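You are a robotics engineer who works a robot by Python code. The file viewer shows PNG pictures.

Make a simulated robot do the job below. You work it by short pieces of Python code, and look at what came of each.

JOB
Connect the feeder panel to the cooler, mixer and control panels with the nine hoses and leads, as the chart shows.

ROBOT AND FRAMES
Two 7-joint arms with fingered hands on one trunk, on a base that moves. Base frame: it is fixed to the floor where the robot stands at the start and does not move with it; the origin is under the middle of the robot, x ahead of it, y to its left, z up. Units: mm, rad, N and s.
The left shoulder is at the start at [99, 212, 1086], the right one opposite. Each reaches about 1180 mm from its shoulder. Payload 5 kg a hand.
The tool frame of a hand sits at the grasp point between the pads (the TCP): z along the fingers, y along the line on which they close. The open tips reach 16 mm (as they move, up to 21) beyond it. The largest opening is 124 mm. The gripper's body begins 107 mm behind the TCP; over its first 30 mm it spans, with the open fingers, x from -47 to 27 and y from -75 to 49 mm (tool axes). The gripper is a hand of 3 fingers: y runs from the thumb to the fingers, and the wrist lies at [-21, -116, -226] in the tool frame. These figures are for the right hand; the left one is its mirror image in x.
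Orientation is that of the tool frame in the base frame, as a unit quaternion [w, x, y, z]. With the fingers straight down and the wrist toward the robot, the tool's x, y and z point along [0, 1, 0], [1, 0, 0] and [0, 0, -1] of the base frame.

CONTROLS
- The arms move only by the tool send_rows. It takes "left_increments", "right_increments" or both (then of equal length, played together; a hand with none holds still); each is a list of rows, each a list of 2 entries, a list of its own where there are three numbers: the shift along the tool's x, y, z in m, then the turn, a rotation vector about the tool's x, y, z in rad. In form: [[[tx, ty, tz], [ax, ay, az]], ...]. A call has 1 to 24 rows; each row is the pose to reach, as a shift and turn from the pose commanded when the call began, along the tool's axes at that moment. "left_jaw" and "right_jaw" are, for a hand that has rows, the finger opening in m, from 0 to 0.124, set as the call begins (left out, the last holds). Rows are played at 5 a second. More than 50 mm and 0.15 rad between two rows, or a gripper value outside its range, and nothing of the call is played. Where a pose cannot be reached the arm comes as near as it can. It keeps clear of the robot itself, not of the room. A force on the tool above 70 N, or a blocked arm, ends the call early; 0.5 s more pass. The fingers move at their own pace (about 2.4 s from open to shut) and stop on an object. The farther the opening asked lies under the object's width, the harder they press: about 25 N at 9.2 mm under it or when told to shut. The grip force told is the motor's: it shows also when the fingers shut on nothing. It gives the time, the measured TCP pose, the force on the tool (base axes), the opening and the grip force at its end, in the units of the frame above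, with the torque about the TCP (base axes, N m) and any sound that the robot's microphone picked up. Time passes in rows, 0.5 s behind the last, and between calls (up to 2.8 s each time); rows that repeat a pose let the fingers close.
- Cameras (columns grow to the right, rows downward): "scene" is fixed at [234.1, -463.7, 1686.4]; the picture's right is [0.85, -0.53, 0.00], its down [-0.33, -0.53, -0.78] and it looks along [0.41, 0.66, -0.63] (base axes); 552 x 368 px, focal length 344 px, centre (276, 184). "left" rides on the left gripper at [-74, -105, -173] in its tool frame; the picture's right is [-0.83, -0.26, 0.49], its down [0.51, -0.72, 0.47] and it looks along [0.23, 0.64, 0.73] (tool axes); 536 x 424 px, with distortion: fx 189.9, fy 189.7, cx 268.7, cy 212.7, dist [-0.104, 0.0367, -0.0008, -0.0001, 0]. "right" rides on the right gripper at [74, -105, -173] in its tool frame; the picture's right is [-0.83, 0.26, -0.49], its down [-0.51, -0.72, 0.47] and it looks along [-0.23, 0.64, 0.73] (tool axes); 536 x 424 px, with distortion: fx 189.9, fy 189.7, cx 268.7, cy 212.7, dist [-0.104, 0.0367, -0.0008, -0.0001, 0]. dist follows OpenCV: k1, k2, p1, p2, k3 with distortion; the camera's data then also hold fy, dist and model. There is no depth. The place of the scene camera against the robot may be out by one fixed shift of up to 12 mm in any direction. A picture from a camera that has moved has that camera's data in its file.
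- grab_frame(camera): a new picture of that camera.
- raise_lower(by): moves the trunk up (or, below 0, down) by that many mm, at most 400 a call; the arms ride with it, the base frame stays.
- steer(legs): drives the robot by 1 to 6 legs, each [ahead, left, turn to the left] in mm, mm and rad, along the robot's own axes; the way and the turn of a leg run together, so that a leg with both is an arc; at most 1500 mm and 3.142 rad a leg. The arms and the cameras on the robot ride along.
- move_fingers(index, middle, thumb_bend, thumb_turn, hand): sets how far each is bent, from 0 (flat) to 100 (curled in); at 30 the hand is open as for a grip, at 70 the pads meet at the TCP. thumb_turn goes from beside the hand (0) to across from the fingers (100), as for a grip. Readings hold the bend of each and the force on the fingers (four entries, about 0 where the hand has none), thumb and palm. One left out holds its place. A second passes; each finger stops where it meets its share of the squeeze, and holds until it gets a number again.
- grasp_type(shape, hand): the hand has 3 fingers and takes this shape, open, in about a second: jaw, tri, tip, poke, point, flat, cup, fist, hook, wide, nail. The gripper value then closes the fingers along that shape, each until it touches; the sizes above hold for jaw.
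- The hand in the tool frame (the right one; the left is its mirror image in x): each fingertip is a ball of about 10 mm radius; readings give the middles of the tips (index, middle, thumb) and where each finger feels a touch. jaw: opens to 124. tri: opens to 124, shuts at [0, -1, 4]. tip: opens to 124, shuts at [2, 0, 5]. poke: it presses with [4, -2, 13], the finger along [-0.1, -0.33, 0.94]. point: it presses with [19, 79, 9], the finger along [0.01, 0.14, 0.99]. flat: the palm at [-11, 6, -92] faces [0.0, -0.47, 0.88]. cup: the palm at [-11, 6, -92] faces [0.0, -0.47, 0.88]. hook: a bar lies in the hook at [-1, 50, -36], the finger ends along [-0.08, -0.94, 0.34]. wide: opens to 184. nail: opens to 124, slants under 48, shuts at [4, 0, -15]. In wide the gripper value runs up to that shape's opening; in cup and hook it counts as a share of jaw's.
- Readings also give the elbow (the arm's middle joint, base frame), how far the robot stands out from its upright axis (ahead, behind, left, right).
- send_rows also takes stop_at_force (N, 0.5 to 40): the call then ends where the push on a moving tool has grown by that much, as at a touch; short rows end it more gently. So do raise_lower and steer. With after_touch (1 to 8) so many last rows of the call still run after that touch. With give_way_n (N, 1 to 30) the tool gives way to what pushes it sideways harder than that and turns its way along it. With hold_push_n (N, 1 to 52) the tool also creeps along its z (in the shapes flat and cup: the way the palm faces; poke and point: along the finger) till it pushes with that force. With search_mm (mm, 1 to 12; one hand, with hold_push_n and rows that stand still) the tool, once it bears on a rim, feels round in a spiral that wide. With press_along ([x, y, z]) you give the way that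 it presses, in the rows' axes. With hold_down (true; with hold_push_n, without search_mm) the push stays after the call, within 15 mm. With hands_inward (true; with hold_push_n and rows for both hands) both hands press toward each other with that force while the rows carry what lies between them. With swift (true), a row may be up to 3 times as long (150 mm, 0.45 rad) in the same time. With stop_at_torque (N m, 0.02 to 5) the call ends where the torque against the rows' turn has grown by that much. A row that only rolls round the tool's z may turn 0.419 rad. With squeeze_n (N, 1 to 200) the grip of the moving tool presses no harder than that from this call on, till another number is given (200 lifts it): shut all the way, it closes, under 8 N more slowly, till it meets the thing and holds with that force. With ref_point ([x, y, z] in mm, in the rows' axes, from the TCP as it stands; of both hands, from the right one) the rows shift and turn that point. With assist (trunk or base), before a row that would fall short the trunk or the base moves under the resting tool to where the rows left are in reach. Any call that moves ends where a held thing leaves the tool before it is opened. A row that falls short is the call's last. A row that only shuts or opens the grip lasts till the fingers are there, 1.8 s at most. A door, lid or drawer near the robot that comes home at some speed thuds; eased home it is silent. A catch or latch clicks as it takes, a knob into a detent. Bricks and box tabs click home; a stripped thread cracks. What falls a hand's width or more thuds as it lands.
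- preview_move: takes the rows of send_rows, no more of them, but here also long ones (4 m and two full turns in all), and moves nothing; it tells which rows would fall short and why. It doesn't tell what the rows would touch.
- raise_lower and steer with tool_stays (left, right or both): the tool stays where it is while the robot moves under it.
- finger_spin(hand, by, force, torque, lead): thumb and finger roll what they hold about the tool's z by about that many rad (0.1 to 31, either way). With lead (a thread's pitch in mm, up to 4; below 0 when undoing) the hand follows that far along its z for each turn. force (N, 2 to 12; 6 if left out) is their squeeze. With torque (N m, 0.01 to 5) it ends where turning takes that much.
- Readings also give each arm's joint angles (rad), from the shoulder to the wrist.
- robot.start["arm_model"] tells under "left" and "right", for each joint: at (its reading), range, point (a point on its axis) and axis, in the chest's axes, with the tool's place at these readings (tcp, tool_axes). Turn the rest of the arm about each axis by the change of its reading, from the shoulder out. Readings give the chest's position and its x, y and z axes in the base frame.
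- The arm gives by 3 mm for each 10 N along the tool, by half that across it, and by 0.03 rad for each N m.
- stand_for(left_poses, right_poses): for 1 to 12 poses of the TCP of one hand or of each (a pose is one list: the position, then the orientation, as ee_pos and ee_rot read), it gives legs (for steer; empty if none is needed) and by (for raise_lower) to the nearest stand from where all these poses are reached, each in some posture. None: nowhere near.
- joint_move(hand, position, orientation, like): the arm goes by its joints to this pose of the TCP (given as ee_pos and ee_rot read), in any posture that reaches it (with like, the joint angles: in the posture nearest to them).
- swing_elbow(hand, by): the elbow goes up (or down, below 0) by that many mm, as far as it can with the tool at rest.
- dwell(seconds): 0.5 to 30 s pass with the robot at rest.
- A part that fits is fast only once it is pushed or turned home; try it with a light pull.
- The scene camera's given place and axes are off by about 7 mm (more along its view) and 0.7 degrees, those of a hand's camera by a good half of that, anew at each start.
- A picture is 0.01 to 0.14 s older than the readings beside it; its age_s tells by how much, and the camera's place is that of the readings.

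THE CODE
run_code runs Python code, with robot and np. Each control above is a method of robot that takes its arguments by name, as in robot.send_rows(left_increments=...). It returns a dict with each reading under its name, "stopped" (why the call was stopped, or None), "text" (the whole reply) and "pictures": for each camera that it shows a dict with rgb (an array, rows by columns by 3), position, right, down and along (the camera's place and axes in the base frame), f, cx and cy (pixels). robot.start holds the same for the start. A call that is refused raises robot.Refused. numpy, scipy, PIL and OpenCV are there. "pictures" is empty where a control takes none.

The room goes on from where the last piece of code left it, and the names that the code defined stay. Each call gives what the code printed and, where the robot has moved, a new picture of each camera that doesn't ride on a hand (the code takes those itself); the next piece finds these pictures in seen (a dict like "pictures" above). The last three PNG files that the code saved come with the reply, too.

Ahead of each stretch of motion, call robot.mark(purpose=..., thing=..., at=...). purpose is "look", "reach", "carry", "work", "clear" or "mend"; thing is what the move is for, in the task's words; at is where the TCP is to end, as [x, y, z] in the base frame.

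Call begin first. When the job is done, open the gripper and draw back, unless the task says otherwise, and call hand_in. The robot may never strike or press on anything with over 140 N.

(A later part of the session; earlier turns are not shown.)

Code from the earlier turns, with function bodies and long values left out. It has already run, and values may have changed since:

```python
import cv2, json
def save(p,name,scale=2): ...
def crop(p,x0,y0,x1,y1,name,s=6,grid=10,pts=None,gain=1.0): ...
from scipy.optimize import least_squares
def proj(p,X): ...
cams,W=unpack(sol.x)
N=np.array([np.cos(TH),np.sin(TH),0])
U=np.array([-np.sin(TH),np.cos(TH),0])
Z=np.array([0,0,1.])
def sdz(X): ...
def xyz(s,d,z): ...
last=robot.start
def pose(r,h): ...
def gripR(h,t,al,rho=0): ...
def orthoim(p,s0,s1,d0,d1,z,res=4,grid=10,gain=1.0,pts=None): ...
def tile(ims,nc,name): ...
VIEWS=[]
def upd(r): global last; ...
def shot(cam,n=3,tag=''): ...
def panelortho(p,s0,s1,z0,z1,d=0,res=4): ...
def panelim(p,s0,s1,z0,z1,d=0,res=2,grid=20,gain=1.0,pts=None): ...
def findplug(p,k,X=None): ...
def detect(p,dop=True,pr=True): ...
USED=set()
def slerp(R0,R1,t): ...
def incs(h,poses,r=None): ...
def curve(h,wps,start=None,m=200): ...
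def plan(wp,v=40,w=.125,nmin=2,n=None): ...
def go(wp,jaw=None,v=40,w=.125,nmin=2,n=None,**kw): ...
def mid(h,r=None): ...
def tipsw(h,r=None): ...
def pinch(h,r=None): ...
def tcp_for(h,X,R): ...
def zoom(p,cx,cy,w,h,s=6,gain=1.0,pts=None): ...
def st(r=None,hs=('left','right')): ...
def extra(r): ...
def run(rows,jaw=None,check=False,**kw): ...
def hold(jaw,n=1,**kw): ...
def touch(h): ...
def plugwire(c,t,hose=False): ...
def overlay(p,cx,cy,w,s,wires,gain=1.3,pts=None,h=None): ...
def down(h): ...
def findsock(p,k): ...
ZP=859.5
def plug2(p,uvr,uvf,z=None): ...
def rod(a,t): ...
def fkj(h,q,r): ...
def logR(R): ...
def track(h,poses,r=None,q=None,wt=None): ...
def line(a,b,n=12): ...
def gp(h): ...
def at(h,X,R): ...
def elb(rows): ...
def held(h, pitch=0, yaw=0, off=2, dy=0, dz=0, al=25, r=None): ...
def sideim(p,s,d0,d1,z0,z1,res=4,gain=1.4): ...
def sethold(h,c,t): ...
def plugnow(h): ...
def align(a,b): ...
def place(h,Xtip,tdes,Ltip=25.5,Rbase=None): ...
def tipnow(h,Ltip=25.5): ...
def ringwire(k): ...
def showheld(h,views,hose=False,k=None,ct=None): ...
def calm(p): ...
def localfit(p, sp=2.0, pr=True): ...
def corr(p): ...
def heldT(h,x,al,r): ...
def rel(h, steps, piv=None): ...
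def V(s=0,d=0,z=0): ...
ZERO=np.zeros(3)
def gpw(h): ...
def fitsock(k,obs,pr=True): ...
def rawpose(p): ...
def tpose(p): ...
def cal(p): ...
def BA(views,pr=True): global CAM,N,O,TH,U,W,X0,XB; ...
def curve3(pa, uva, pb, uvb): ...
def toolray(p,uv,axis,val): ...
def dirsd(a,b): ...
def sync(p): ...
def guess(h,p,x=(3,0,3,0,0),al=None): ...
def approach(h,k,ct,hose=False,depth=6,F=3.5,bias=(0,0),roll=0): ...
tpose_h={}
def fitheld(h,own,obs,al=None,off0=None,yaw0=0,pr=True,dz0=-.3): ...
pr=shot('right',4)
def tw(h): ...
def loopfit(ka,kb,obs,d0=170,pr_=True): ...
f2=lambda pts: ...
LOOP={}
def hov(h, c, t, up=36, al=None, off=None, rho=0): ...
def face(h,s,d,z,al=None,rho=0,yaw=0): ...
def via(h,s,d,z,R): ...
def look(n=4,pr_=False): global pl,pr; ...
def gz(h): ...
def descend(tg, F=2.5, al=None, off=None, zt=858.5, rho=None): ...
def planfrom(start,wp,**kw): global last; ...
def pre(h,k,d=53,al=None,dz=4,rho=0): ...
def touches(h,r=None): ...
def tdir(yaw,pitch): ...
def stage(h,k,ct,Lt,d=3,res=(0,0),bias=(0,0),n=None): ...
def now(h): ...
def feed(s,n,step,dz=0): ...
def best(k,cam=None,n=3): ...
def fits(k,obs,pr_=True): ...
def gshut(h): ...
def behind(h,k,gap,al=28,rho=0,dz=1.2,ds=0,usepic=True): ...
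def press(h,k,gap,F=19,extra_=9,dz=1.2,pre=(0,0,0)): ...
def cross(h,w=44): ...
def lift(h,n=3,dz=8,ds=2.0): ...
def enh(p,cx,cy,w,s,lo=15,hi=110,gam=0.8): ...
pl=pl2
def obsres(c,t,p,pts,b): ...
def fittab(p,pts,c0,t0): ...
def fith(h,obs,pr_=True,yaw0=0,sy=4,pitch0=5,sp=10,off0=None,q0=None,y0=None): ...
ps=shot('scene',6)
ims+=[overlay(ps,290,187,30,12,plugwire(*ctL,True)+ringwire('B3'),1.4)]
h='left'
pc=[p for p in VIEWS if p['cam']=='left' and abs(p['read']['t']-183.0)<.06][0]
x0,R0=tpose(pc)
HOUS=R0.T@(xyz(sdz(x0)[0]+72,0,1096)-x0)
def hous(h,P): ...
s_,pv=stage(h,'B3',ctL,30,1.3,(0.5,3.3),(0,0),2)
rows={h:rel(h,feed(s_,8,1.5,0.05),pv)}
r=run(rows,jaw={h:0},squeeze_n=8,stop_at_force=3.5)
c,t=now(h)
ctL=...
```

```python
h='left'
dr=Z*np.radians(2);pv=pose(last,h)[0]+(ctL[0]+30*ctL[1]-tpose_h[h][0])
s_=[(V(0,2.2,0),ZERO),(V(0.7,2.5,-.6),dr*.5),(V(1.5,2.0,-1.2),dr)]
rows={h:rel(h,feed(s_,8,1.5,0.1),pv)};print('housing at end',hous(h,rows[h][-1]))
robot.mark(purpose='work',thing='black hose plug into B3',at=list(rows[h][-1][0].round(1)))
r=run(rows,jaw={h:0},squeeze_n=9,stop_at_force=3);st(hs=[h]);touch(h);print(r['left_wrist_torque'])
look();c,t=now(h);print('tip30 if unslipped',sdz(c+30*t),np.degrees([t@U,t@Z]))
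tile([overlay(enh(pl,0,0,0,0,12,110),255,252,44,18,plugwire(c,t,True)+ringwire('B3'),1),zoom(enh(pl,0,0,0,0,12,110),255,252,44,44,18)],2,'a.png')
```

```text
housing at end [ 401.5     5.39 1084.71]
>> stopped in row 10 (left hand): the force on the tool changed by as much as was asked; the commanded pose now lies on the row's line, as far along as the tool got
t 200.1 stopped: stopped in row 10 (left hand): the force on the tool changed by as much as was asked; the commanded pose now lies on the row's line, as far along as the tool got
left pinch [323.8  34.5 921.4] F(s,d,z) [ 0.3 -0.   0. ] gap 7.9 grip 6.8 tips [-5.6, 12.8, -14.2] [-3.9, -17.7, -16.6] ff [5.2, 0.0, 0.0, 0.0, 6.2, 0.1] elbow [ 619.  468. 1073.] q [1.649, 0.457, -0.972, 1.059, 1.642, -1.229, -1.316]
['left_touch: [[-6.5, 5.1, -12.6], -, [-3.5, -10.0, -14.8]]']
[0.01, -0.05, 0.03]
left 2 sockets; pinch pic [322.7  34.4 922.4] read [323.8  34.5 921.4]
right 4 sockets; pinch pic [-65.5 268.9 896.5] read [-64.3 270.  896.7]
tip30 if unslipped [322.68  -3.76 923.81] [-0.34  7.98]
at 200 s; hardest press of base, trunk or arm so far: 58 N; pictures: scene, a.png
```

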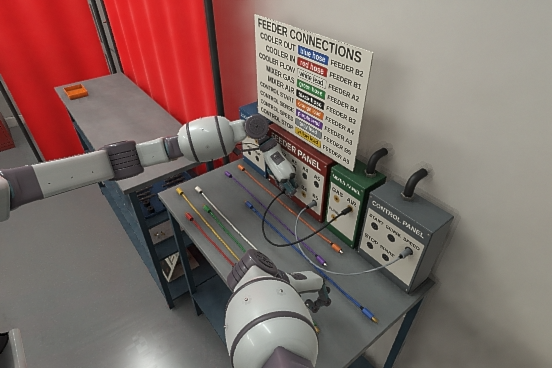

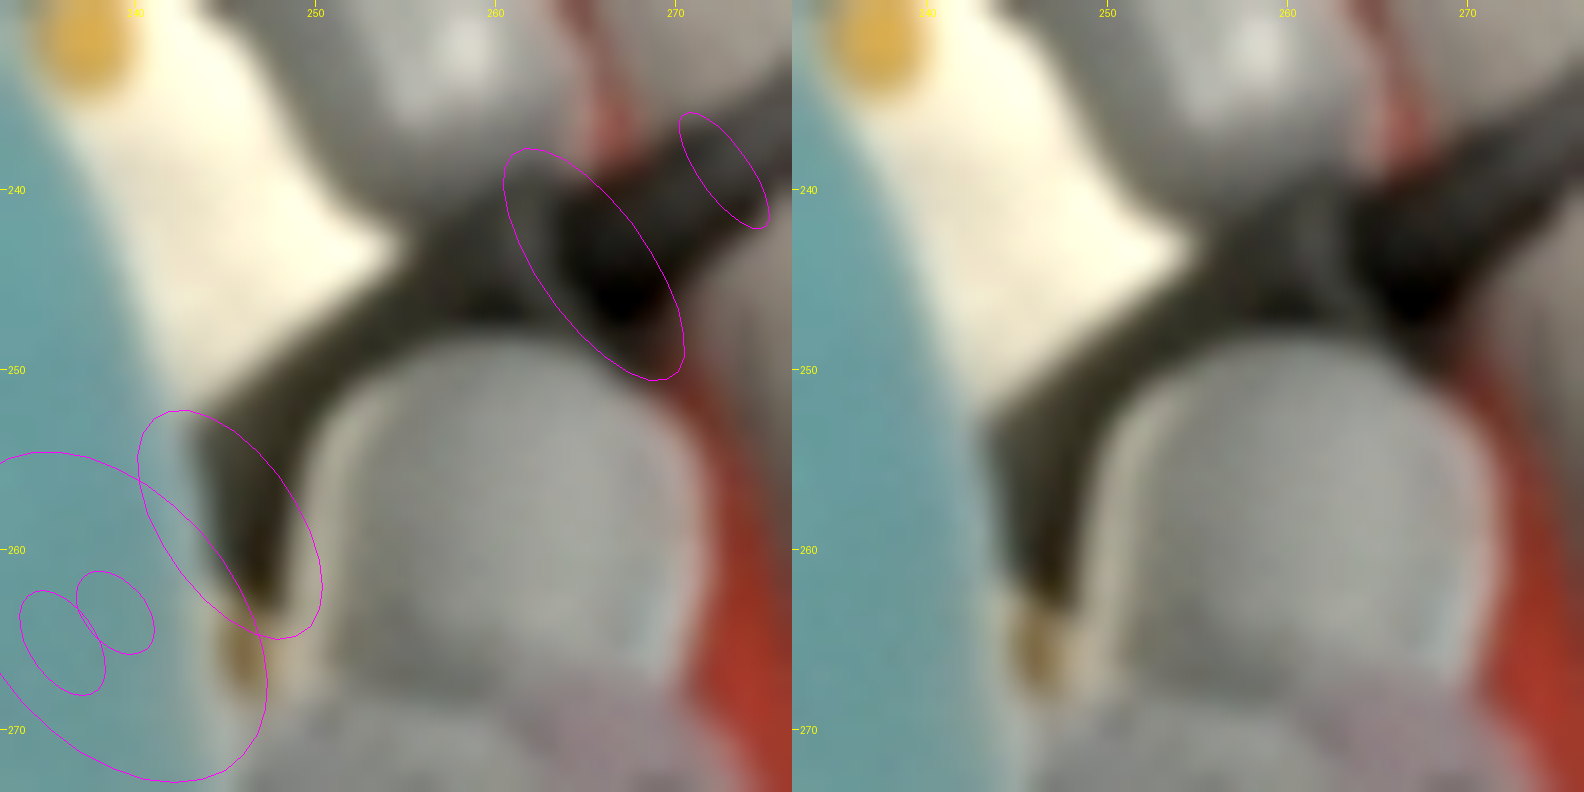

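```python
src2='''
def fits(k,obs,pr_=True,sy=12):
    def mk(x):
        t=tdir(x[1],x[2]);return W[k]+V(x[3],0,x[4])-(15+x[0])*t,t
    def f(x):
        c,t=mk(x);res=[x[0]/20,x[1]/sy,x[2]/sy,x[3]/.35,x[4]/.35]
        for i,(p,pts) in enumerate(obs):
            b=x[5+2*i:7+2*i];res+=obsres(c,t,p,pts,b)+list(b/.4)
        for p,pts in obs:
            h=p['cam']
            if h!='scene' and p['read'].get(h+'_touch') is not None and np.linalg.norm(gpw(h)-c)<20 and p['read'][h+'_grasp_force']>2:
                x0,R0=tpose(p);g=x0+R0@touches(h,p['read']).mean(0);e=c+t*((g-c)@t)-g;res+=[e@U/.8,(e@Z+2.3)/1.1]
        return np.array(res)
    s=least_squares(f,np.r_[8,np.zeros(4+2*len(obs))]);print('gap,yaw,pitch',s.x[:3],'mouth',s.x[3:5],'bias',s.x[5:],'cost %.1f'%s.cost,'sd',np.sqrt(np.diag(np.linalg.inv(s.jac.T@s.jac)))[:3]);return mk(s.x)
'''
open('/tmp/fit3.py','w').write(src2);exec(compile(src2,'/tmp/fit3.py','exec'))
ob=[(pl,[('edge',(244,252.8)),('edge',(249,248.2)),('edge',(254,244.2)),('F',(246.3,263)),('R',(262.3,239)),('H',(262,243.5)),('H',(263.5,247)),('R',(269.5,248)),('axis',(272,240.3))])]
ct=fits('B3',ob);c2=fith('left',ob,pitch0=10,yaw0=-4,off0=8);print(sdz(ct[0]),sdz(c2[0]+25*c2[1]),tw('left'))
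```

```text
gap,yaw,pitch [11.27  0.35  7.34] mouth [ 0.31 -0.18] bias [0.32 0.47] cost 5.8 sd [0.69 1.08 1.24]
left pitch,yaw,off,dy,dz [13.01 -4.88  7.61 -0.7  -2.64] bias [0.14 0.17] cost 3.8 
  tip(27) [324.66  -0.41 922.79] +- [1.18 0.68 1.28] dir(s,z) deg [2.65 7.89] tool c,t [  2.19  -3.8  -10.16] [ 0.99 -0.09  0.12]
[322.61  26.05 918.87] [324.56   1.57 922.51] [[316.04  35.78 918.87]
 [331.19  32.72 920.58]]
at 200 s; hardest press of base, trunk or arm so far: 58 N; pictures: none, as the robot has not moved
```

```python
h='left'
steps=[(V(-.2,-.5,1.4),ZERO),(V(-.3,-1,2.8),ZERO),(V(-.4,-1.8,3.8),ZERO)]+[(V(-.4,-1.8-1.5*i,4.0),ZERO) for i in range(1,6)]
rows={h:rel(h,steps)};print('housing at end',hous(h,rows[h][-1]))
robot.mark(purpose='work',thing='black hose plug into B3',at=list(rows[h][-1][0].round(1)))
r=run(rows,jaw={h:0},squeeze_n=10);st(hs=[h]);touch(h);print(r['left_wrist_torque'])
look();c,t=now(h);print('tip30 if unslipped',sdz(c+30*t),np.degrees([t@U,t@Z]))
tile([overlay(enh(pl,0,0,0,0,12,110),255,252,44,18,plugwire(c,t,True)+ringwire('B3'),1),zoom(enh(pl,0,0,0,0,12,110),255,252,44,44,18)],2,'a.png')
```

```text
housing at end [ 401.43    0.76 1088.66]
t 202.4 stopped: None
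left pinch [323.3  28.8 926.4] F(s,d,z) [ 0.2  4.  -1. ] gap 7.9 grip 10.1 tips [-6.2, 11.9, -15.0] [-4.7, -18.1, -16.1] ff [7.9, 0.1, 0.0, 0.0, 9.8, 0.0] elbow [ 609.  464. 1076.] q [1.66, 0.443, -0.967, 1.03, 1.641, -1.23, -1.328]
['left_touch: [[-3.9, 4.6, -10.6], -, [-1.0, -10.2, -8.9]]']
[0.02, -0.01, 0.05]
left 3 sockets; pinch pic [323.6  27.9 926.5] read [323.3  28.8 926.4]
right 4 sockets; pinch pic [-65.6 269.3 896.8] read [-64.6 269.3 897.8]
tip30 if unslipped [325.1  -10.54 927.58] [2.82 8.13]
at 202 s; hardest press of base, trunk or arm so far: 58 N; pictures: scene, a.png
```

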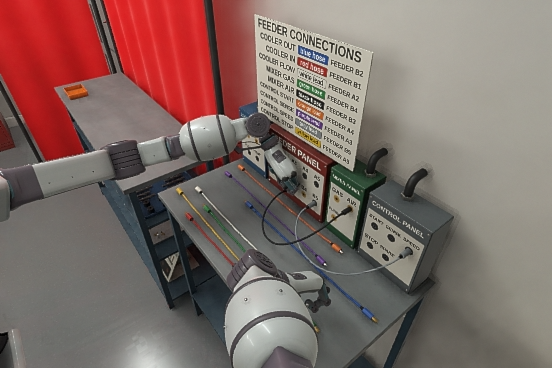

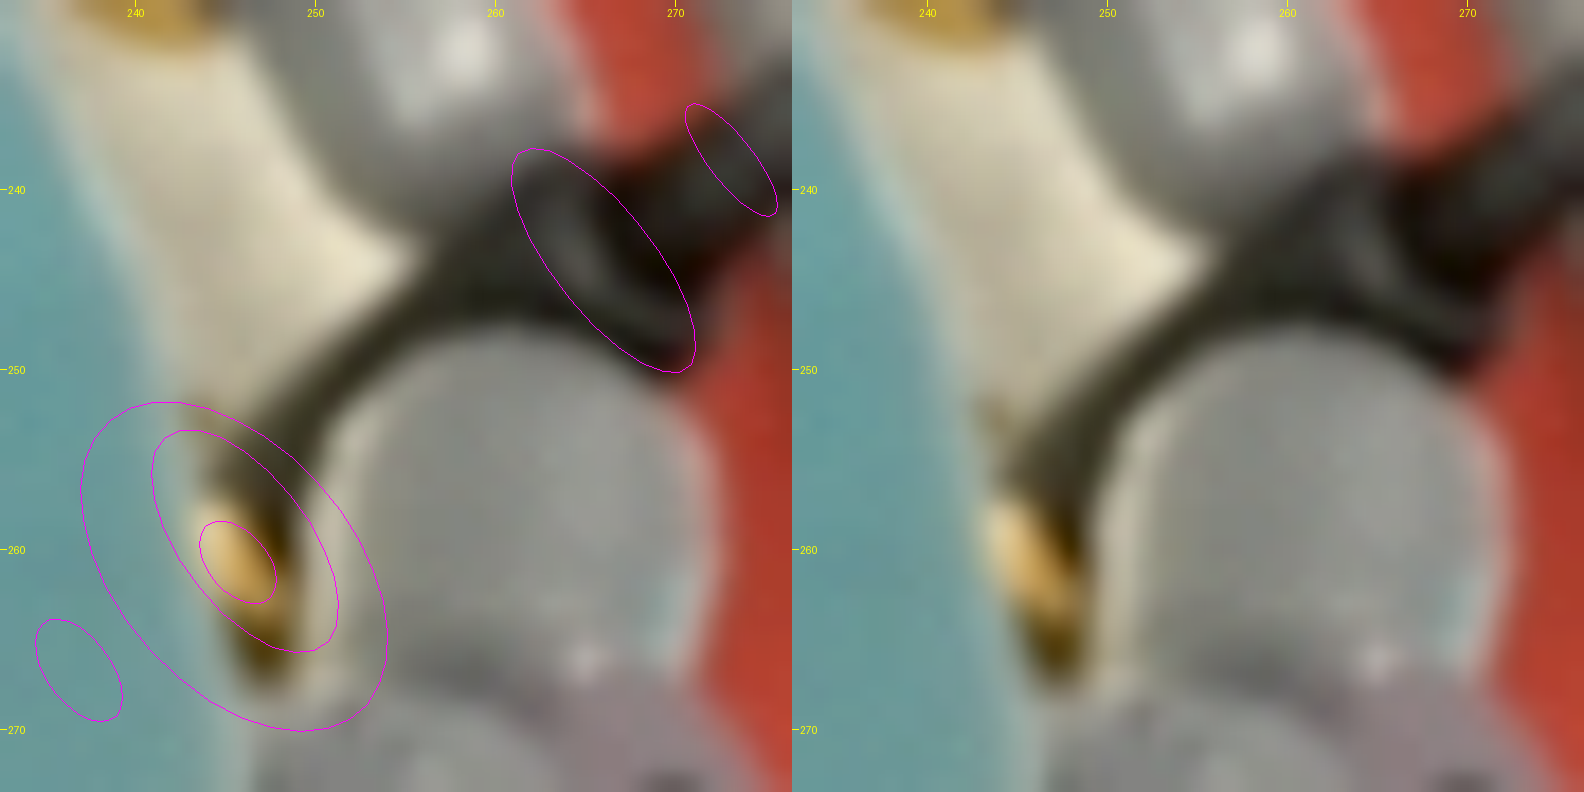

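```python
ob=[(pl,[('edge',(247,252.5)),('edge',(251,248.6)),('edge',(256,244.2)),('F',(245.5,257.3)),('F',(248.3,261)),('R',(264,238.2)),('H',(264.3,243)),('H',(266.5,246.5)),('R',(272,247)),('axis',(274,239))])]
ct=fits('B3',ob);print(sdz(ct[0]),tw('left'))
tile([overlay(enh(pl,0,0,0,0,12,110),255,252,44,18,plugwire(*ct,True)+ringwire('B3'),1)],1,'a.png')
```

```text
gap,yaw,pitch [5.33 2.1  5.86] mouth [ 0.39 -0.24] bias [0.29 0.39] cost 5.7 sd [0.69 1.37 1.52]
[322.11  20.21 920.09] [[315.12  26.34 922.68]
 [329.63  22.38 920.65]]
at 202 s; hardest press of base, trunk or arm so far: 58 N; pictures: a.png
```

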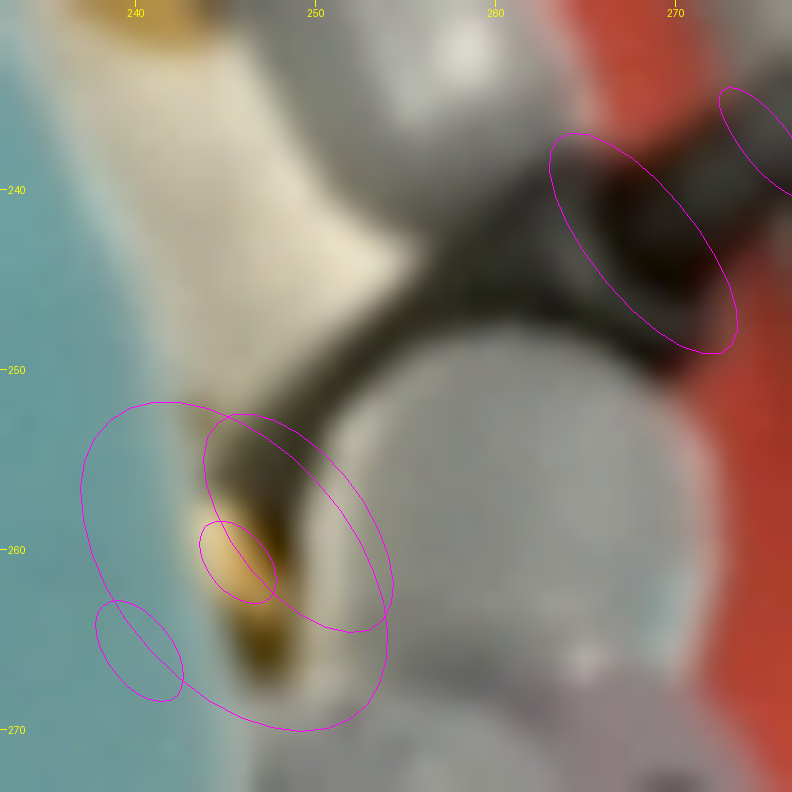

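```python
def gshut(h): return np.array([-5.7 if h=='left' else 5.7,-2.7 if h=='right' else -2.3,-14.3])
h='left'
rows=behind(h,'B3',7,al=26,rho=0,dz=0.8);elb(rows)
r=run(rows,jaw={h:20});st(hs=[h])
pl=shot('left',3);localfit(pl,pr=False);x,R=tpose(pl);print('shut pinch',sdz(x+R@gshut(h)))
tile([zoom(enh(pl,0,0,0,0,12,130),255,252,44,44,14)],1,'a.png')
```

```text
left 5 rows; elbow min z [ 660.  497. 1061.] end [ 660.  497. 1061.] margin 0.78
t 203.8 stopped: None
left pinch [319.8  47.4 923.6] F(s,d,z) [-0.2  0.  -0.1] gap 21.8 grip 0.0 tips [-5.0, 19.9, -16.0] [-2.4, -21.2, -16.1] ff [0.0, 0.1, 0.1, 0.0, 0.0, 0.0] elbow [ 655.  494. 1060.] q [1.599, 0.552, -1.0, 1.309, 1.463, -1.07, -1.189]
shut pinch [321.82  47.86 922.15]
at 204 s; hardest press of base, trunk or arm so far: 58 N; pictures: scene, a.png
```

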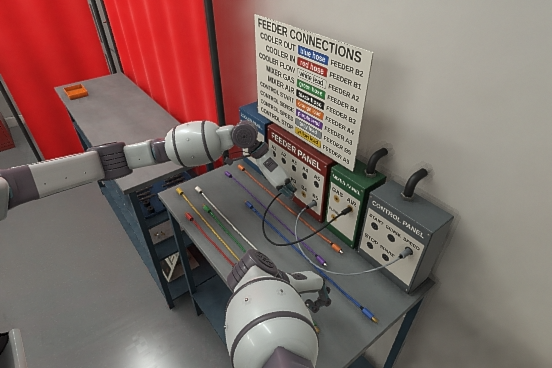

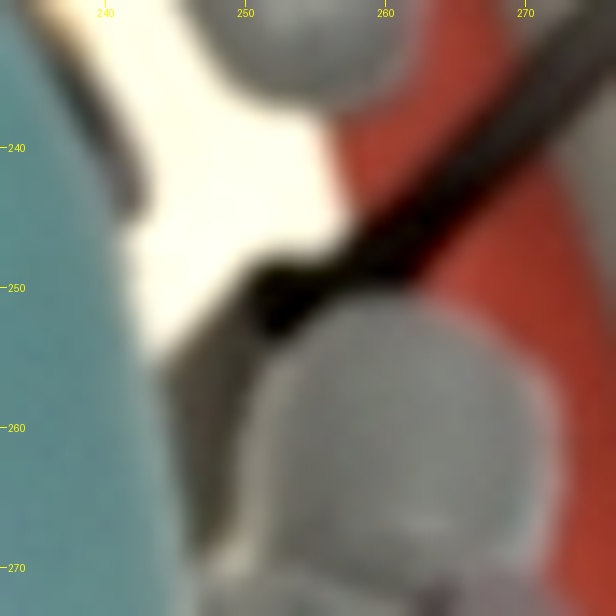

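```python
h='left'
r=press(h,'B3',6,F=20,extra_=10,pre=(0.5,0.3,0.8))
look();ps=shot('scene',4);localfit(ps,pr=False)
tile([overlay(enh(pl,0,0,0,0,12,130),255,252,44,14,plugwire(W['B3']-15*N,N,True)+ringwire('B3'),1),orthoim(cal(pr),-130,-10,215,335,ZP,res=5,gain=1.8),orthoim(cal(ps),415,535,215,335,ZP,res=5,gain=1.4)],3,'a.png')
```

```text
>> heard: snap | stopped in row 13 (left hand): the force on the tool changed by as much as was asked; the commanded pose now lies on the row's line, as far along as the tool got
t 207.2 stopped: stopped in row 13 (left hand): the force on the tool changed by as much as was asked; the commanded pose now lies on the row's line, as far along as the tool got
left pinch [323.7  38.7 927.3] F(s,d,z) [0.6 6.7 2.4] gap 0.0 grip 20.2 tips [-5.4, 6.7, -14.1] [-4.5, -12.2, -16.2] ff [0.0, 0.0, 0.0, 0.0, 6.3, 0.0] elbow [ 648.  490. 1062.] q [1.609, 0.532, -0.993, 1.269, 1.466, -1.079, -1.211]
['left_touch: [-, -, [-0.2, -10.3, -6.6]]']
touch at [[331.29  30.75 921.68]]
left 6 sockets; pinch pic [323.3  38.6 927.3] read [323.7  38.7 927.3]
right 4 sockets; pinch pic [-65.9 269.8 897. ] read [-65.3 268.8 898. ]
at 207 s; hardest press of base, trunk or arm so far: 58 N; pictures: scene, a.png
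```

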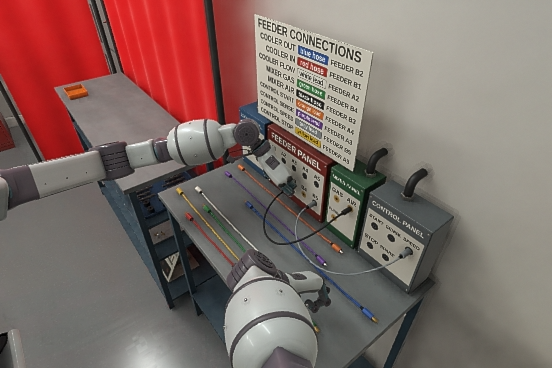

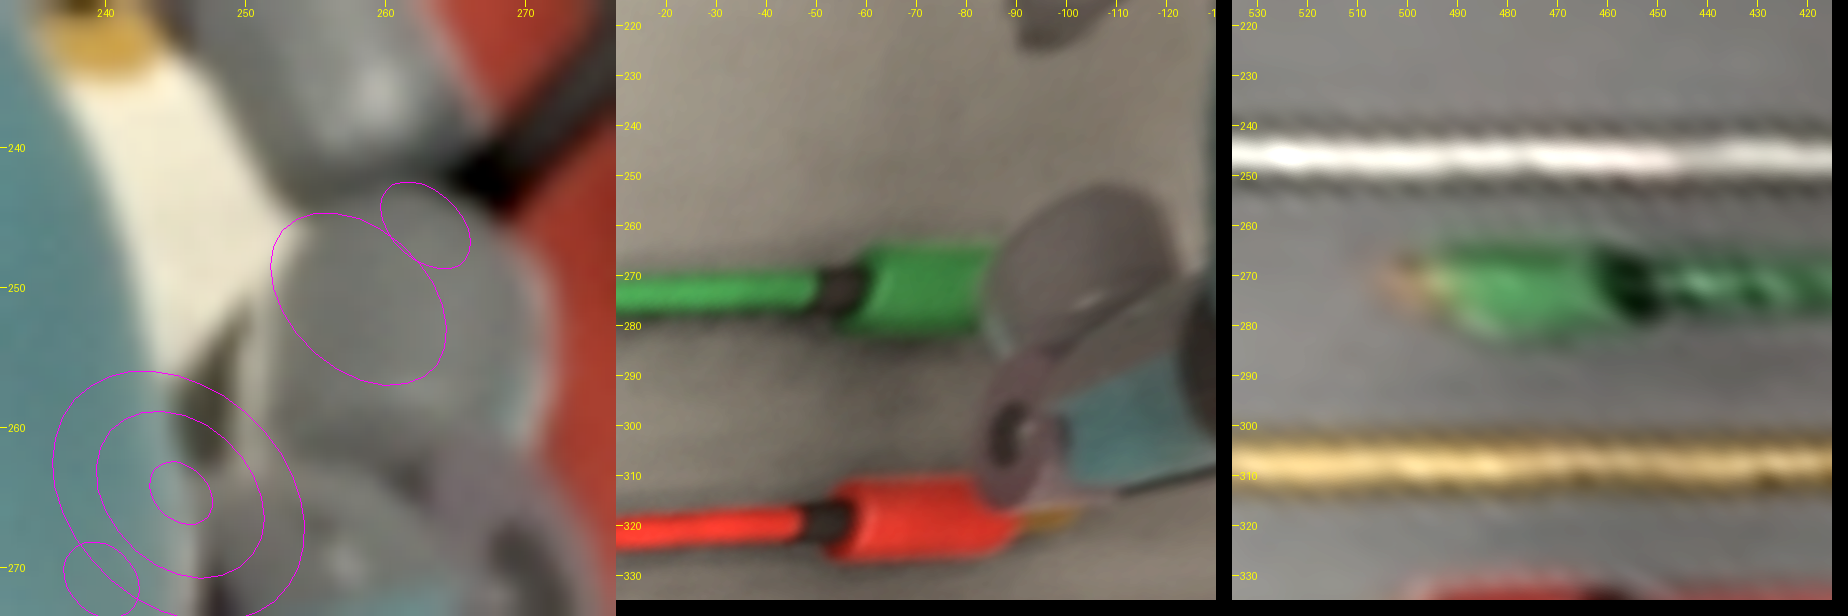

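```python
USED.add('B3')
from matplotlib.path import Path as MPath
```

```text
Traceback (most recent call last):
  File "code136", line 2, in <module>
    from matplotlib.path import Path as MPath
ModuleNotFoundError: No module named 'matplotlib'
at 207 s; hardest press of base, trunk or arm so far: 58 N; pictures: none, as the robot has not moved
```

```python
USED.add('B3')
MASK={'left':np.array([(0,410),(70,425),(150,385),(250,365),(340,335),(400,315),(435,322),(450,350),(490,390),(525,440),(535,480),(548,520),(552,575),(500,600),(460,618),(420,600),(345,520),(280,610),(160,680),(60,790),(0,848)],np.float32)/2,
'right':np.array([(1072,410),(1000,428),(930,395),(860,362),(770,345),(680,312),(630,318),(605,350),(565,390),(535,450),(515,520),(503,580),(560,610),(600,637),(630,620),(712,520),(790,630),(900,700),(1000,848),(1072,848)],np.float32)/2}
def vis(h,P,X):
    p={'left':pl,'right':pr}[h];x0,R0=tpose(p);q=cal(p);Xl=x0+R0@(P[1].T@(X-P[0]));uv=proj(q,Xl)[0];cam=P[0]+P[1]@(R0.T@(q['position']-x0));v=sdz(cam)-sdz(X)
    m=-cv2.pointPolygonTest(MASK[h].reshape(-1,1,2),(float(uv[0]),float(uv[1])),True)
    return 'uv %s clear %.0f px, dist %.0f, az %.0f, el %.0f, cam %s'%(uv.round(),m,np.linalg.norm(v),np.degrees(np.arctan2(abs(v[0]),v[1])),np.degrees(np.arcsin(v[2]/np.linalg.norm(v))),sdz(cam).round())
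for a in ((330,130,975,20,4,25),(330,130,975,20,4,0),(300,110,965,20,4,20),(280,100,945,20,4,15),(270,90,935,20,4,20),(290,120,950,20,4,30),(340,100,970,20,4,20),(340,100,970,20,14,10)):
    print(a,vis('left',face('left',*a),W['GAS']-8*N))
for a in ((121,110,1005,20,4,0),(100,200,960,20,4,0),(60,230,920,20,4,0),(121,150,1000,20,4,-20)):
    print(a,vis('right',face('right',*a),W['B4']-8*N))
save(pl,'a.png');save(pr,'b.png');crop(ps,150,130,450,368,'c.png',s=4,grid=20)
```

```text
(330, 130, 975, 20, 4, 25) uv [217. 146.] clear 14 px, dist 392, az 43, el 13, cam [ 380.  289. 1091.]
(330, 130, 975, 20, 4, 0) uv [194. 193.] clear -31 px, dist 414, az 53, el 12, cam [ 442.  253. 1091.]
(300, 110, 965, 20, 4, 20) uv [209. 159.] clear 1 px, dist 361, az 43, el 13, cam [ 363.  264. 1081.]
(280, 100, 945, 20, 4, 15) uv [195. 167.] clear -7 px, dist 341, az 44, el 10, cam [ 356.  248. 1061.]
(270, 90, 935, 20, 4, 20) uv [194. 157.] clear 2 px, dist 321, az 42, el 9, cam [ 333.  244. 1051.]
(290, 120, 950, 20, 4, 30) uv [207. 145.] clear 14 px, dist 349, az 37, el 11, cam [ 325.  283. 1066.]
(340, 100, 970, 20, 4, 20) uv [218. 141.] clear 19 px, dist 384, az 49, el 13, cam [ 403.  254. 1086.]
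(340, 100, 970, 20, 14, 10) uv [226. 168.] clear 4 px, dist 408, az 54, el 9, cam [ 447.  244. 1065.]
(121, 110, 1005, 20, 4, 0) uv [284. 227.] clear -15 px, dist 390, az 49, el 31, cam [  14.  227. 1124.]
(100, 200, 960, 20, 4, 0) uv [324. 238.] clear -38 px, dist 441, az 42, el 21, cam [  -7.  317. 1079.]
(60, 230, 920, 20, 4, 0) uv [346. 227.] clear -34 px, dist 476, az 43, el 14, cam [ -47.  347. 1039.]
(121, 150, 1000, 20, 4, -20) uv [283. 207.] clear -6 px, dist 406, az 36, el 29, cam [  60.  296. 1119.]
at 207 s; hardest press of base, trunk or arm so far: 58 N; pictures: a.png, b.png, c.png
```

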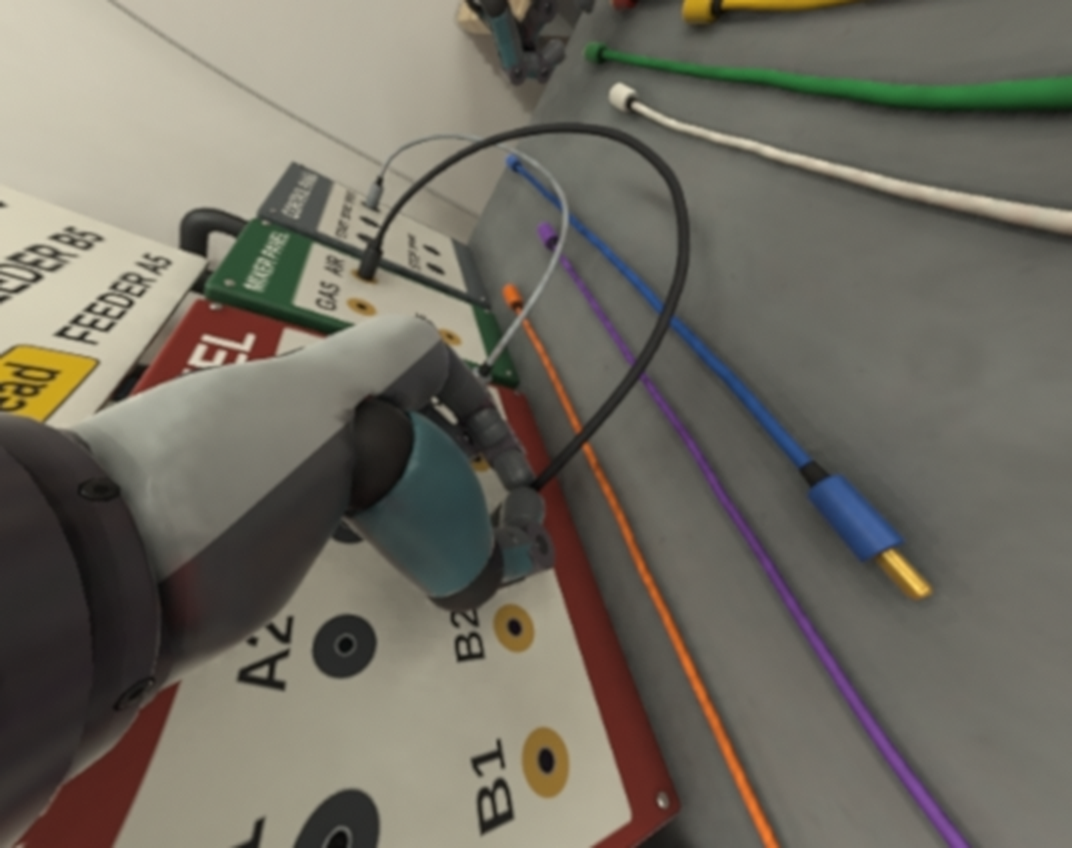

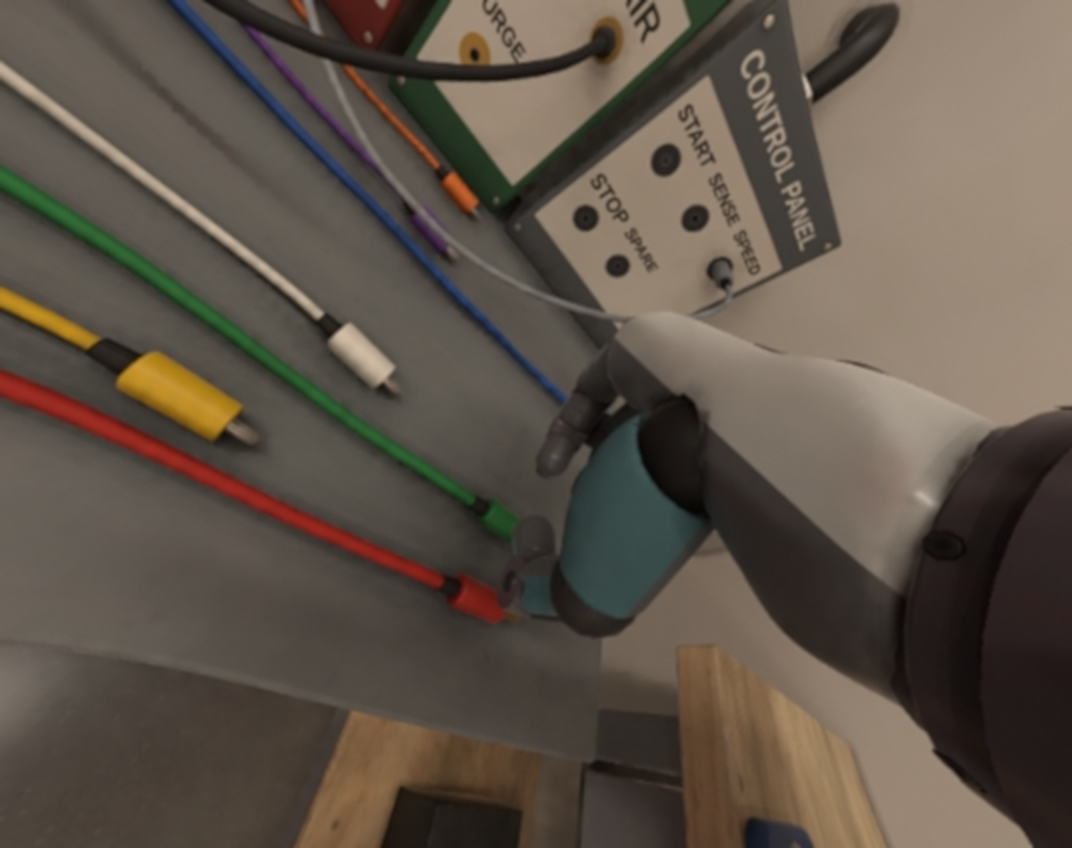

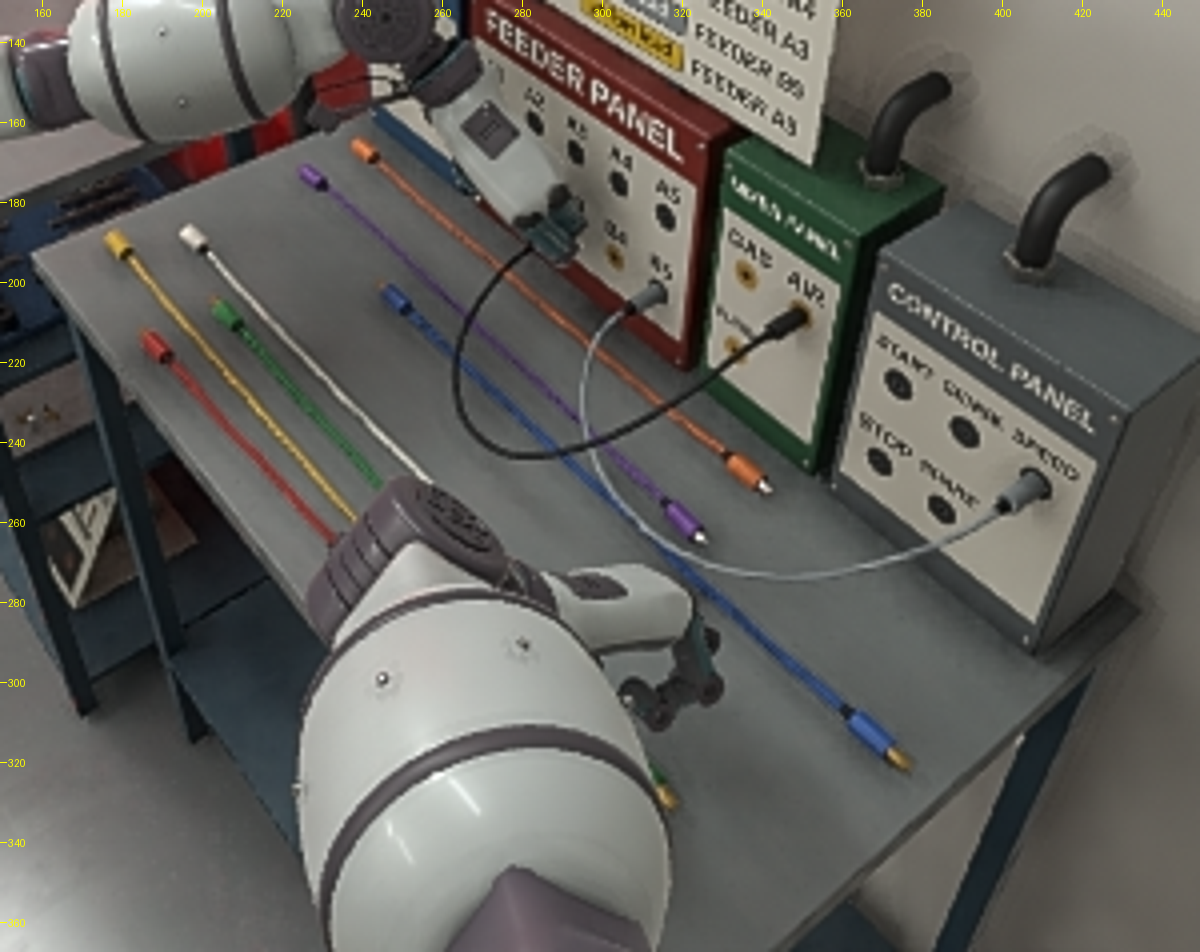

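```python
f4=lambda pts:(np.array(pts)+.5)/4-.5+[150,130]
LOOP['black']=loopfit('B3','AIR',[(pl,f2([(385,232),(420,190),(480,148),(550,128),(620,140),(668,180),(684,240),(672,310),(640,375),(590,432),(545,480)])),(ps,f4([(525,255),(485,290),(458,350),(460,410),(490,448),(540,456),(620,435),(700,390),(760,338)])),(pr,f2([(590,50),(520,70),(430,75),(340,60),(260,28),(215,0)]))],200)
h='left';sync(pl);RL0=pose(last,h)[1]
cL,tL=xyz(475,272.8,ZP),dirsd(1,0);HL=hov(h,cL+V(0,1.5,0),tL,36,20,9,4)
wp={h:[via(h,324,58,960,RL0),via(h,370,150,1000,slerp(RL0,HL[1],.4)),via(h,462,270,985,slerp(RL0,HL[1],.92)),via(h,466,274,935,HL[1]),HL]}
rows=plan(wp,v=42,w=.14);p0,R0=pose(last,h);rows[h]=[(p0+V(0,4,0),R0)]+rows[h];elb(rows)
robot.mark(purpose='reach',thing='green hose',at=list(HL[0].round(1)))
r=run(rows,jaw={h:21});st()
look()
tile([orthoim(cal(pl),425,525,222,322,ZP,res=6,gain=1.4),orthoim(cal(pr),-122,-22,222,322,ZP,res=6,gain=1.8)],2,'c.png')
```

```text
len 517 cost 6.2
[[322, 30, 922], [321, 62, 918], [317, 93, 910], [307, 122, 901], [290, 149, 895], [267, 171, 890], [239, 188, 888], [209, 199, 890], [178, 203, 897], [149, 199, 909], [123, 188, 925], [102, 171, 942], [86, 148, 958], [77, 121, 973], [70, 92, 986], [66, 62, 996], [65, 30, 1002]]
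left 16 rows; elbow min z [ 789.  637. 1031.] end [ 789.  637. 1031.] margin 0.32
t 210.8 stopped: None
left pinch [466.  271.9 897.2] F(s,d,z) [-0.7 -0.6 -0.2] gap 22.0 grip 0.0 tips [-4.8, 20.8, -15.3] [-2.5, -21.8, -15.4] ff [0.0, 0.0, 0.0, 0.1, 0.0, 0.1] elbow [ 784.  636. 1022.] q [1.29, 0.897, -0.984, 2.155, 0.377, -1.641, 0.859]
right pinch [-64.3 269.7 896.5] F(s,d,z) [0.  0.  0.4] gap 27.2 grip 0.0 tips [3.9, 23.3, -15.2] [2.7, -24.6, -17.4] ff [0.0, 0.0, 0.0, 0.1, 0.1, 0.0] elbow [-376.  591. 1249.] q [2.178, 0.99, -2.047, 2.143, 0.609, -1.354, 1.353]
left 8 sockets; pinch pic [465.9 272.3 896.5] read [466.  271.9 897.2]
right 4 sockets; pinch pic [-65.8 268.9 896.4] read [-64.3 269.7 896.5]
at 211 s; hardest press of base, trunk or arm so far: 58 N; pictures: scene, c.png
```

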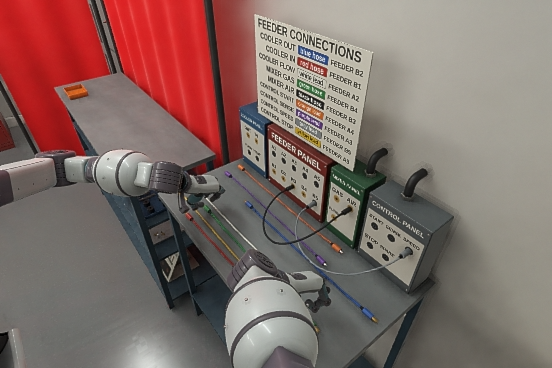

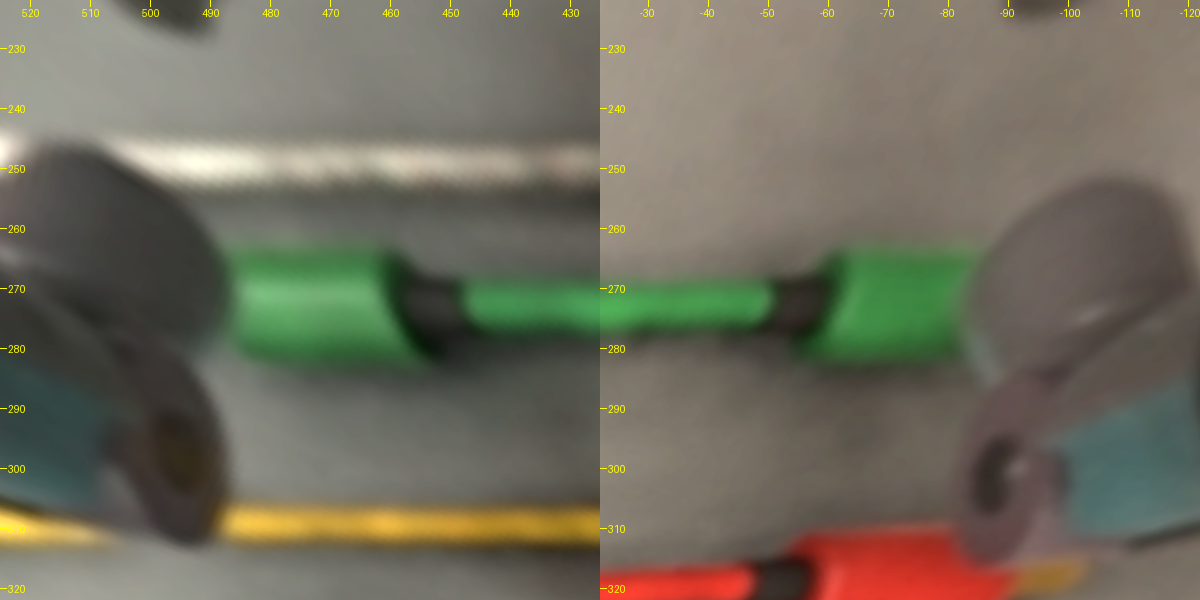

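```python
AL=20;OFF=9.5
def grab(tg,sq=7,**kw):
    descend(tg,rho={h:4 for h in tg},**kw)
    rows={}
    for h in tg:
        Fz=last[h+'_wrist_force'][2];z=sdz(pinch(h))[2];dn=float(np.clip(z-860.3,0.3,3)) if Fz<2 else 0.3
        rows[h]=rel(h,[(-Z*dn,ZERO)]*4)
    kw2={'press_along':down(list(tg)[0])} if len(tg)==1 else {}
    r=run(rows,jaw={h:0 for h in tg},squeeze_n=sq,hold_push_n=3,**kw2);st(hs=list(tg))
    for h in tg: touch(h)
cL,tL=xyz(471.2,273.4,ZP),dirsd(1,0);cR,tR=xyz(-71.8,272.4,ZP),dirsd(-1,-.01)
robot.mark(purpose='reach',thing='green hose',at=list(hov('left',cL,tL,0)[0].round(1)))
grab({'left':(cL,tL),'right':(cR,tR)})
look(6);PT={'left':pl,'right':pr};tile([zoom(pl,259,250,44,44,16,1.6),zoom(pr,269,250,44,44,16,2.0)],2,'c.png')
```

```text
left shift [-3.7 -0.4  0. ] turn 0.1
right shift [3.5 2.4 0. ] turn 3.5
>> stopped in row 8 (right hand): the force on the tool changed by as much as was asked; the commanded pose now lies on the row's line, as far along as the tool got
t 213.9 stopped: None
left pinch [461.1 272.9 864.7] F(s,d,z) [-0.  -0.4 -0.3] gap 22.0 grip 0.0 tips [-4.8, 20.8, -15.3] [-2.5, -21.8, -15.4] ff [0.0, 0.0, 0.0, 0.0, 0.0, 0.0] elbow [ 779.  644. 1006.] q [1.246, 0.883, -1.002, 2.128, 0.326, -1.604, 0.873]
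right pinch [-60.7 271.5 872. ] F(s,d,z) [-0.4  0.5  1.1] gap 26.7 grip 0.0 tips [3.9, 23.3, -15.2] [3.2, -23.6, -16.6] ff [0.0, 0.1, 0.1, 0.0, 0.6, 0.0] elbow [-377.  591. 1238.] q [2.133, 0.991, -2.053, 2.138, 0.552, -1.307, 1.335]
t 215.3 stopped: None
left pinch [462.2 272.8 861.6] F(s,d,z) [0.6 0.5 3.3] gap 10.3 grip 6.4 tips [-5.9, 14.3, -14.6] [-3.4, -17.6, -16.8] ff [7.1, 0.0, 0.0, 0.1, 6.0, 0.0] elbow [ 779.  642. 1006.] q [1.243, 0.883, -1.002, 2.124, 0.323, -1.597, 0.873]
right pinch [-59.2 275.4 870. ] F(s,d,z) [ 0.8 -0.4  2.9] gap 5.2 grip 6.8 tips [4.9, 10.6, -14.0] [2.2, -17.3, -16.0] ff [3.1, 0.0, 0.0, 0.0, 3.4, 0.1] elbow [-377.  591. 1238.] q [2.129, 0.99, -2.051, 2.135, 0.55, -1.307, 1.335]
['left_touch: [[-6.1, 7.7, -12.0], -, [-4.2, -8.8, -14.0]]']
['right_touch: [[5.5, 5.5, -4.8], -, [3.8, -9.9, -5.0]]']
left 7 sockets; pinch pic [462.1 273.2 862.2] read [462.2 272.8 861.6]
right 4 sockets; pinch pic [-60.8 273.7 870. ] read [-59.2 275.4 870. ]
at 215 s; hardest press of base, trunk or arm so far: 58 N; pictures: scene, c.png
```

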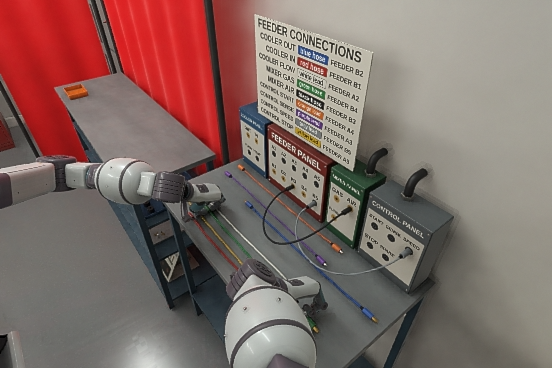

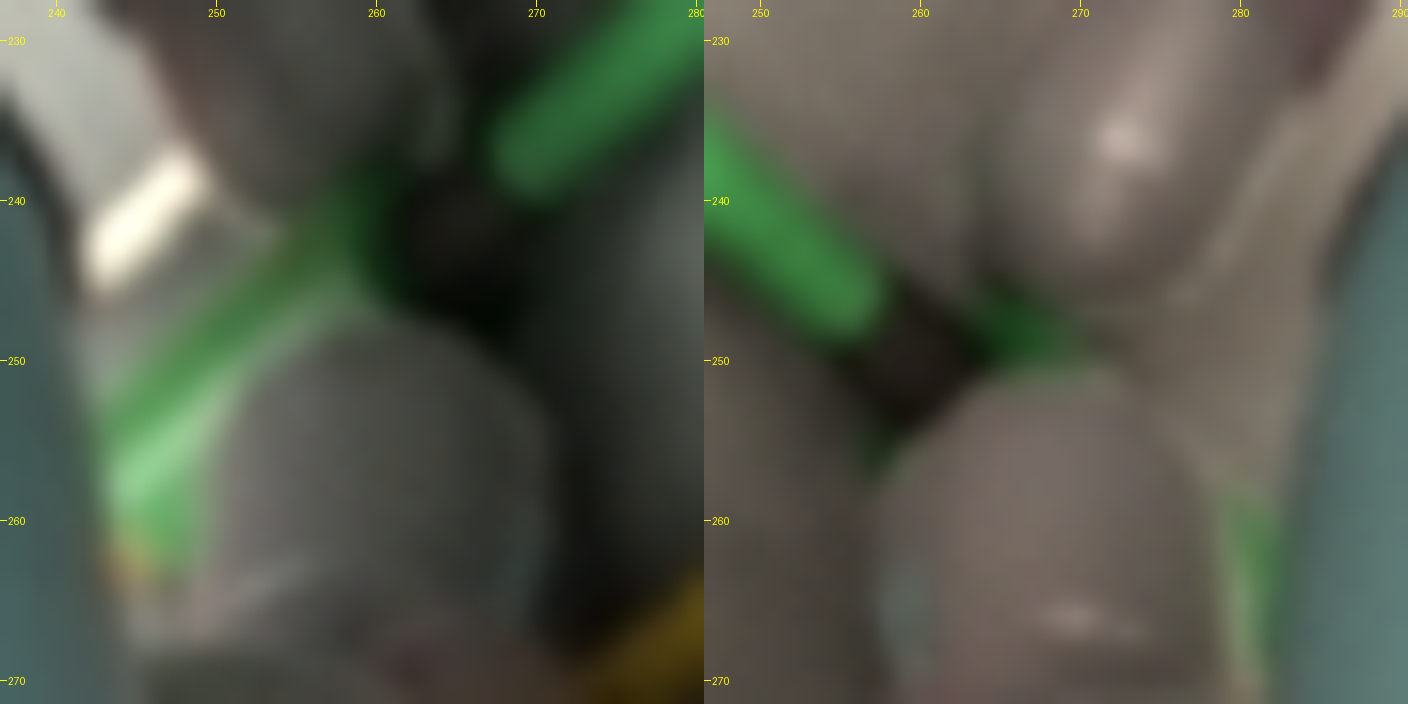

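```python
h='right'
robot.mark(purpose='mend',thing='green hose plug: clear of the red plug, new grip',at=list((pose(last,h)[0]+V(0,-22,-9)).round(1)))
r=run({h:rel(h,[(V(1*f,-23*f,1.0),Z*np.radians(3)*f) for f in (.15,.5,.85,1)],pinch(h))});st(hs=[h]);touch(h)
r=run({h:rel(h,[(V(0,0,-z),ZERO) for z in (1,4.5,8,11,13)])},jaw={h:22},stop_at_force=2.5);st(hs=[h])
pr=shot('right',4);localfit(pr,pr=False);x,R=tpose(pr);print('gz',sdz(x+R@gz(h)))
tile([zoom(pr,269,250,44,44,14,2.0),orthoim(cal(pr),-102,-22,212,292,ZP,res=8,gain=1.8)],2,'c.png')
```

```text
t 216.6 stopped: None
right pinch [-58.1 250.7 872.6] F(s,d,z) [0.1 1.3 5.2] gap 3.7 grip 7.1 tips [6.3, 9.8, -14.0] [2.4, -15.9, -16.8] ff [5.1, 0.1, 0.1, 0.1, 7.9, 0.0] elbow [-376.  587. 1235.] q [2.129, 0.981, -2.039, 2.084, 0.56, -1.236, 1.265]
['right_touch: [[6.2, 2.2, -4.9], -, [6.7, -9.7, -8.0]]']
>> stopped in row 1 (right hand): the force on the tool changed by as much as was asked; the commanded pose now lies on the row's line, as far along as the tool got
t 218.0 stopped: stopped in row 1 (right hand): the force on the tool changed by as much as was asked; the commanded pose now lies on the row's line, as far along as the tool got
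right pinch [-58.2 250.  872.7] F(s,d,z) [0.3 0.3 0.4] gap 10.8 grip 0.2 tips [6.8, 13.4, -13.2] [1.9, -18.8, -16.8] ff [0.0, 0.1, 0.0, 0.0, 0.0, 0.0] elbow [-372.  589. 1238.] q [2.128, 0.983, -2.033, 2.086, 0.56, -1.239, 1.264]
gz [-60.03 249.68 872.91]
at 218 s; hardest press of base, trunk or arm so far: 58 N; pictures: scene, c.png
```

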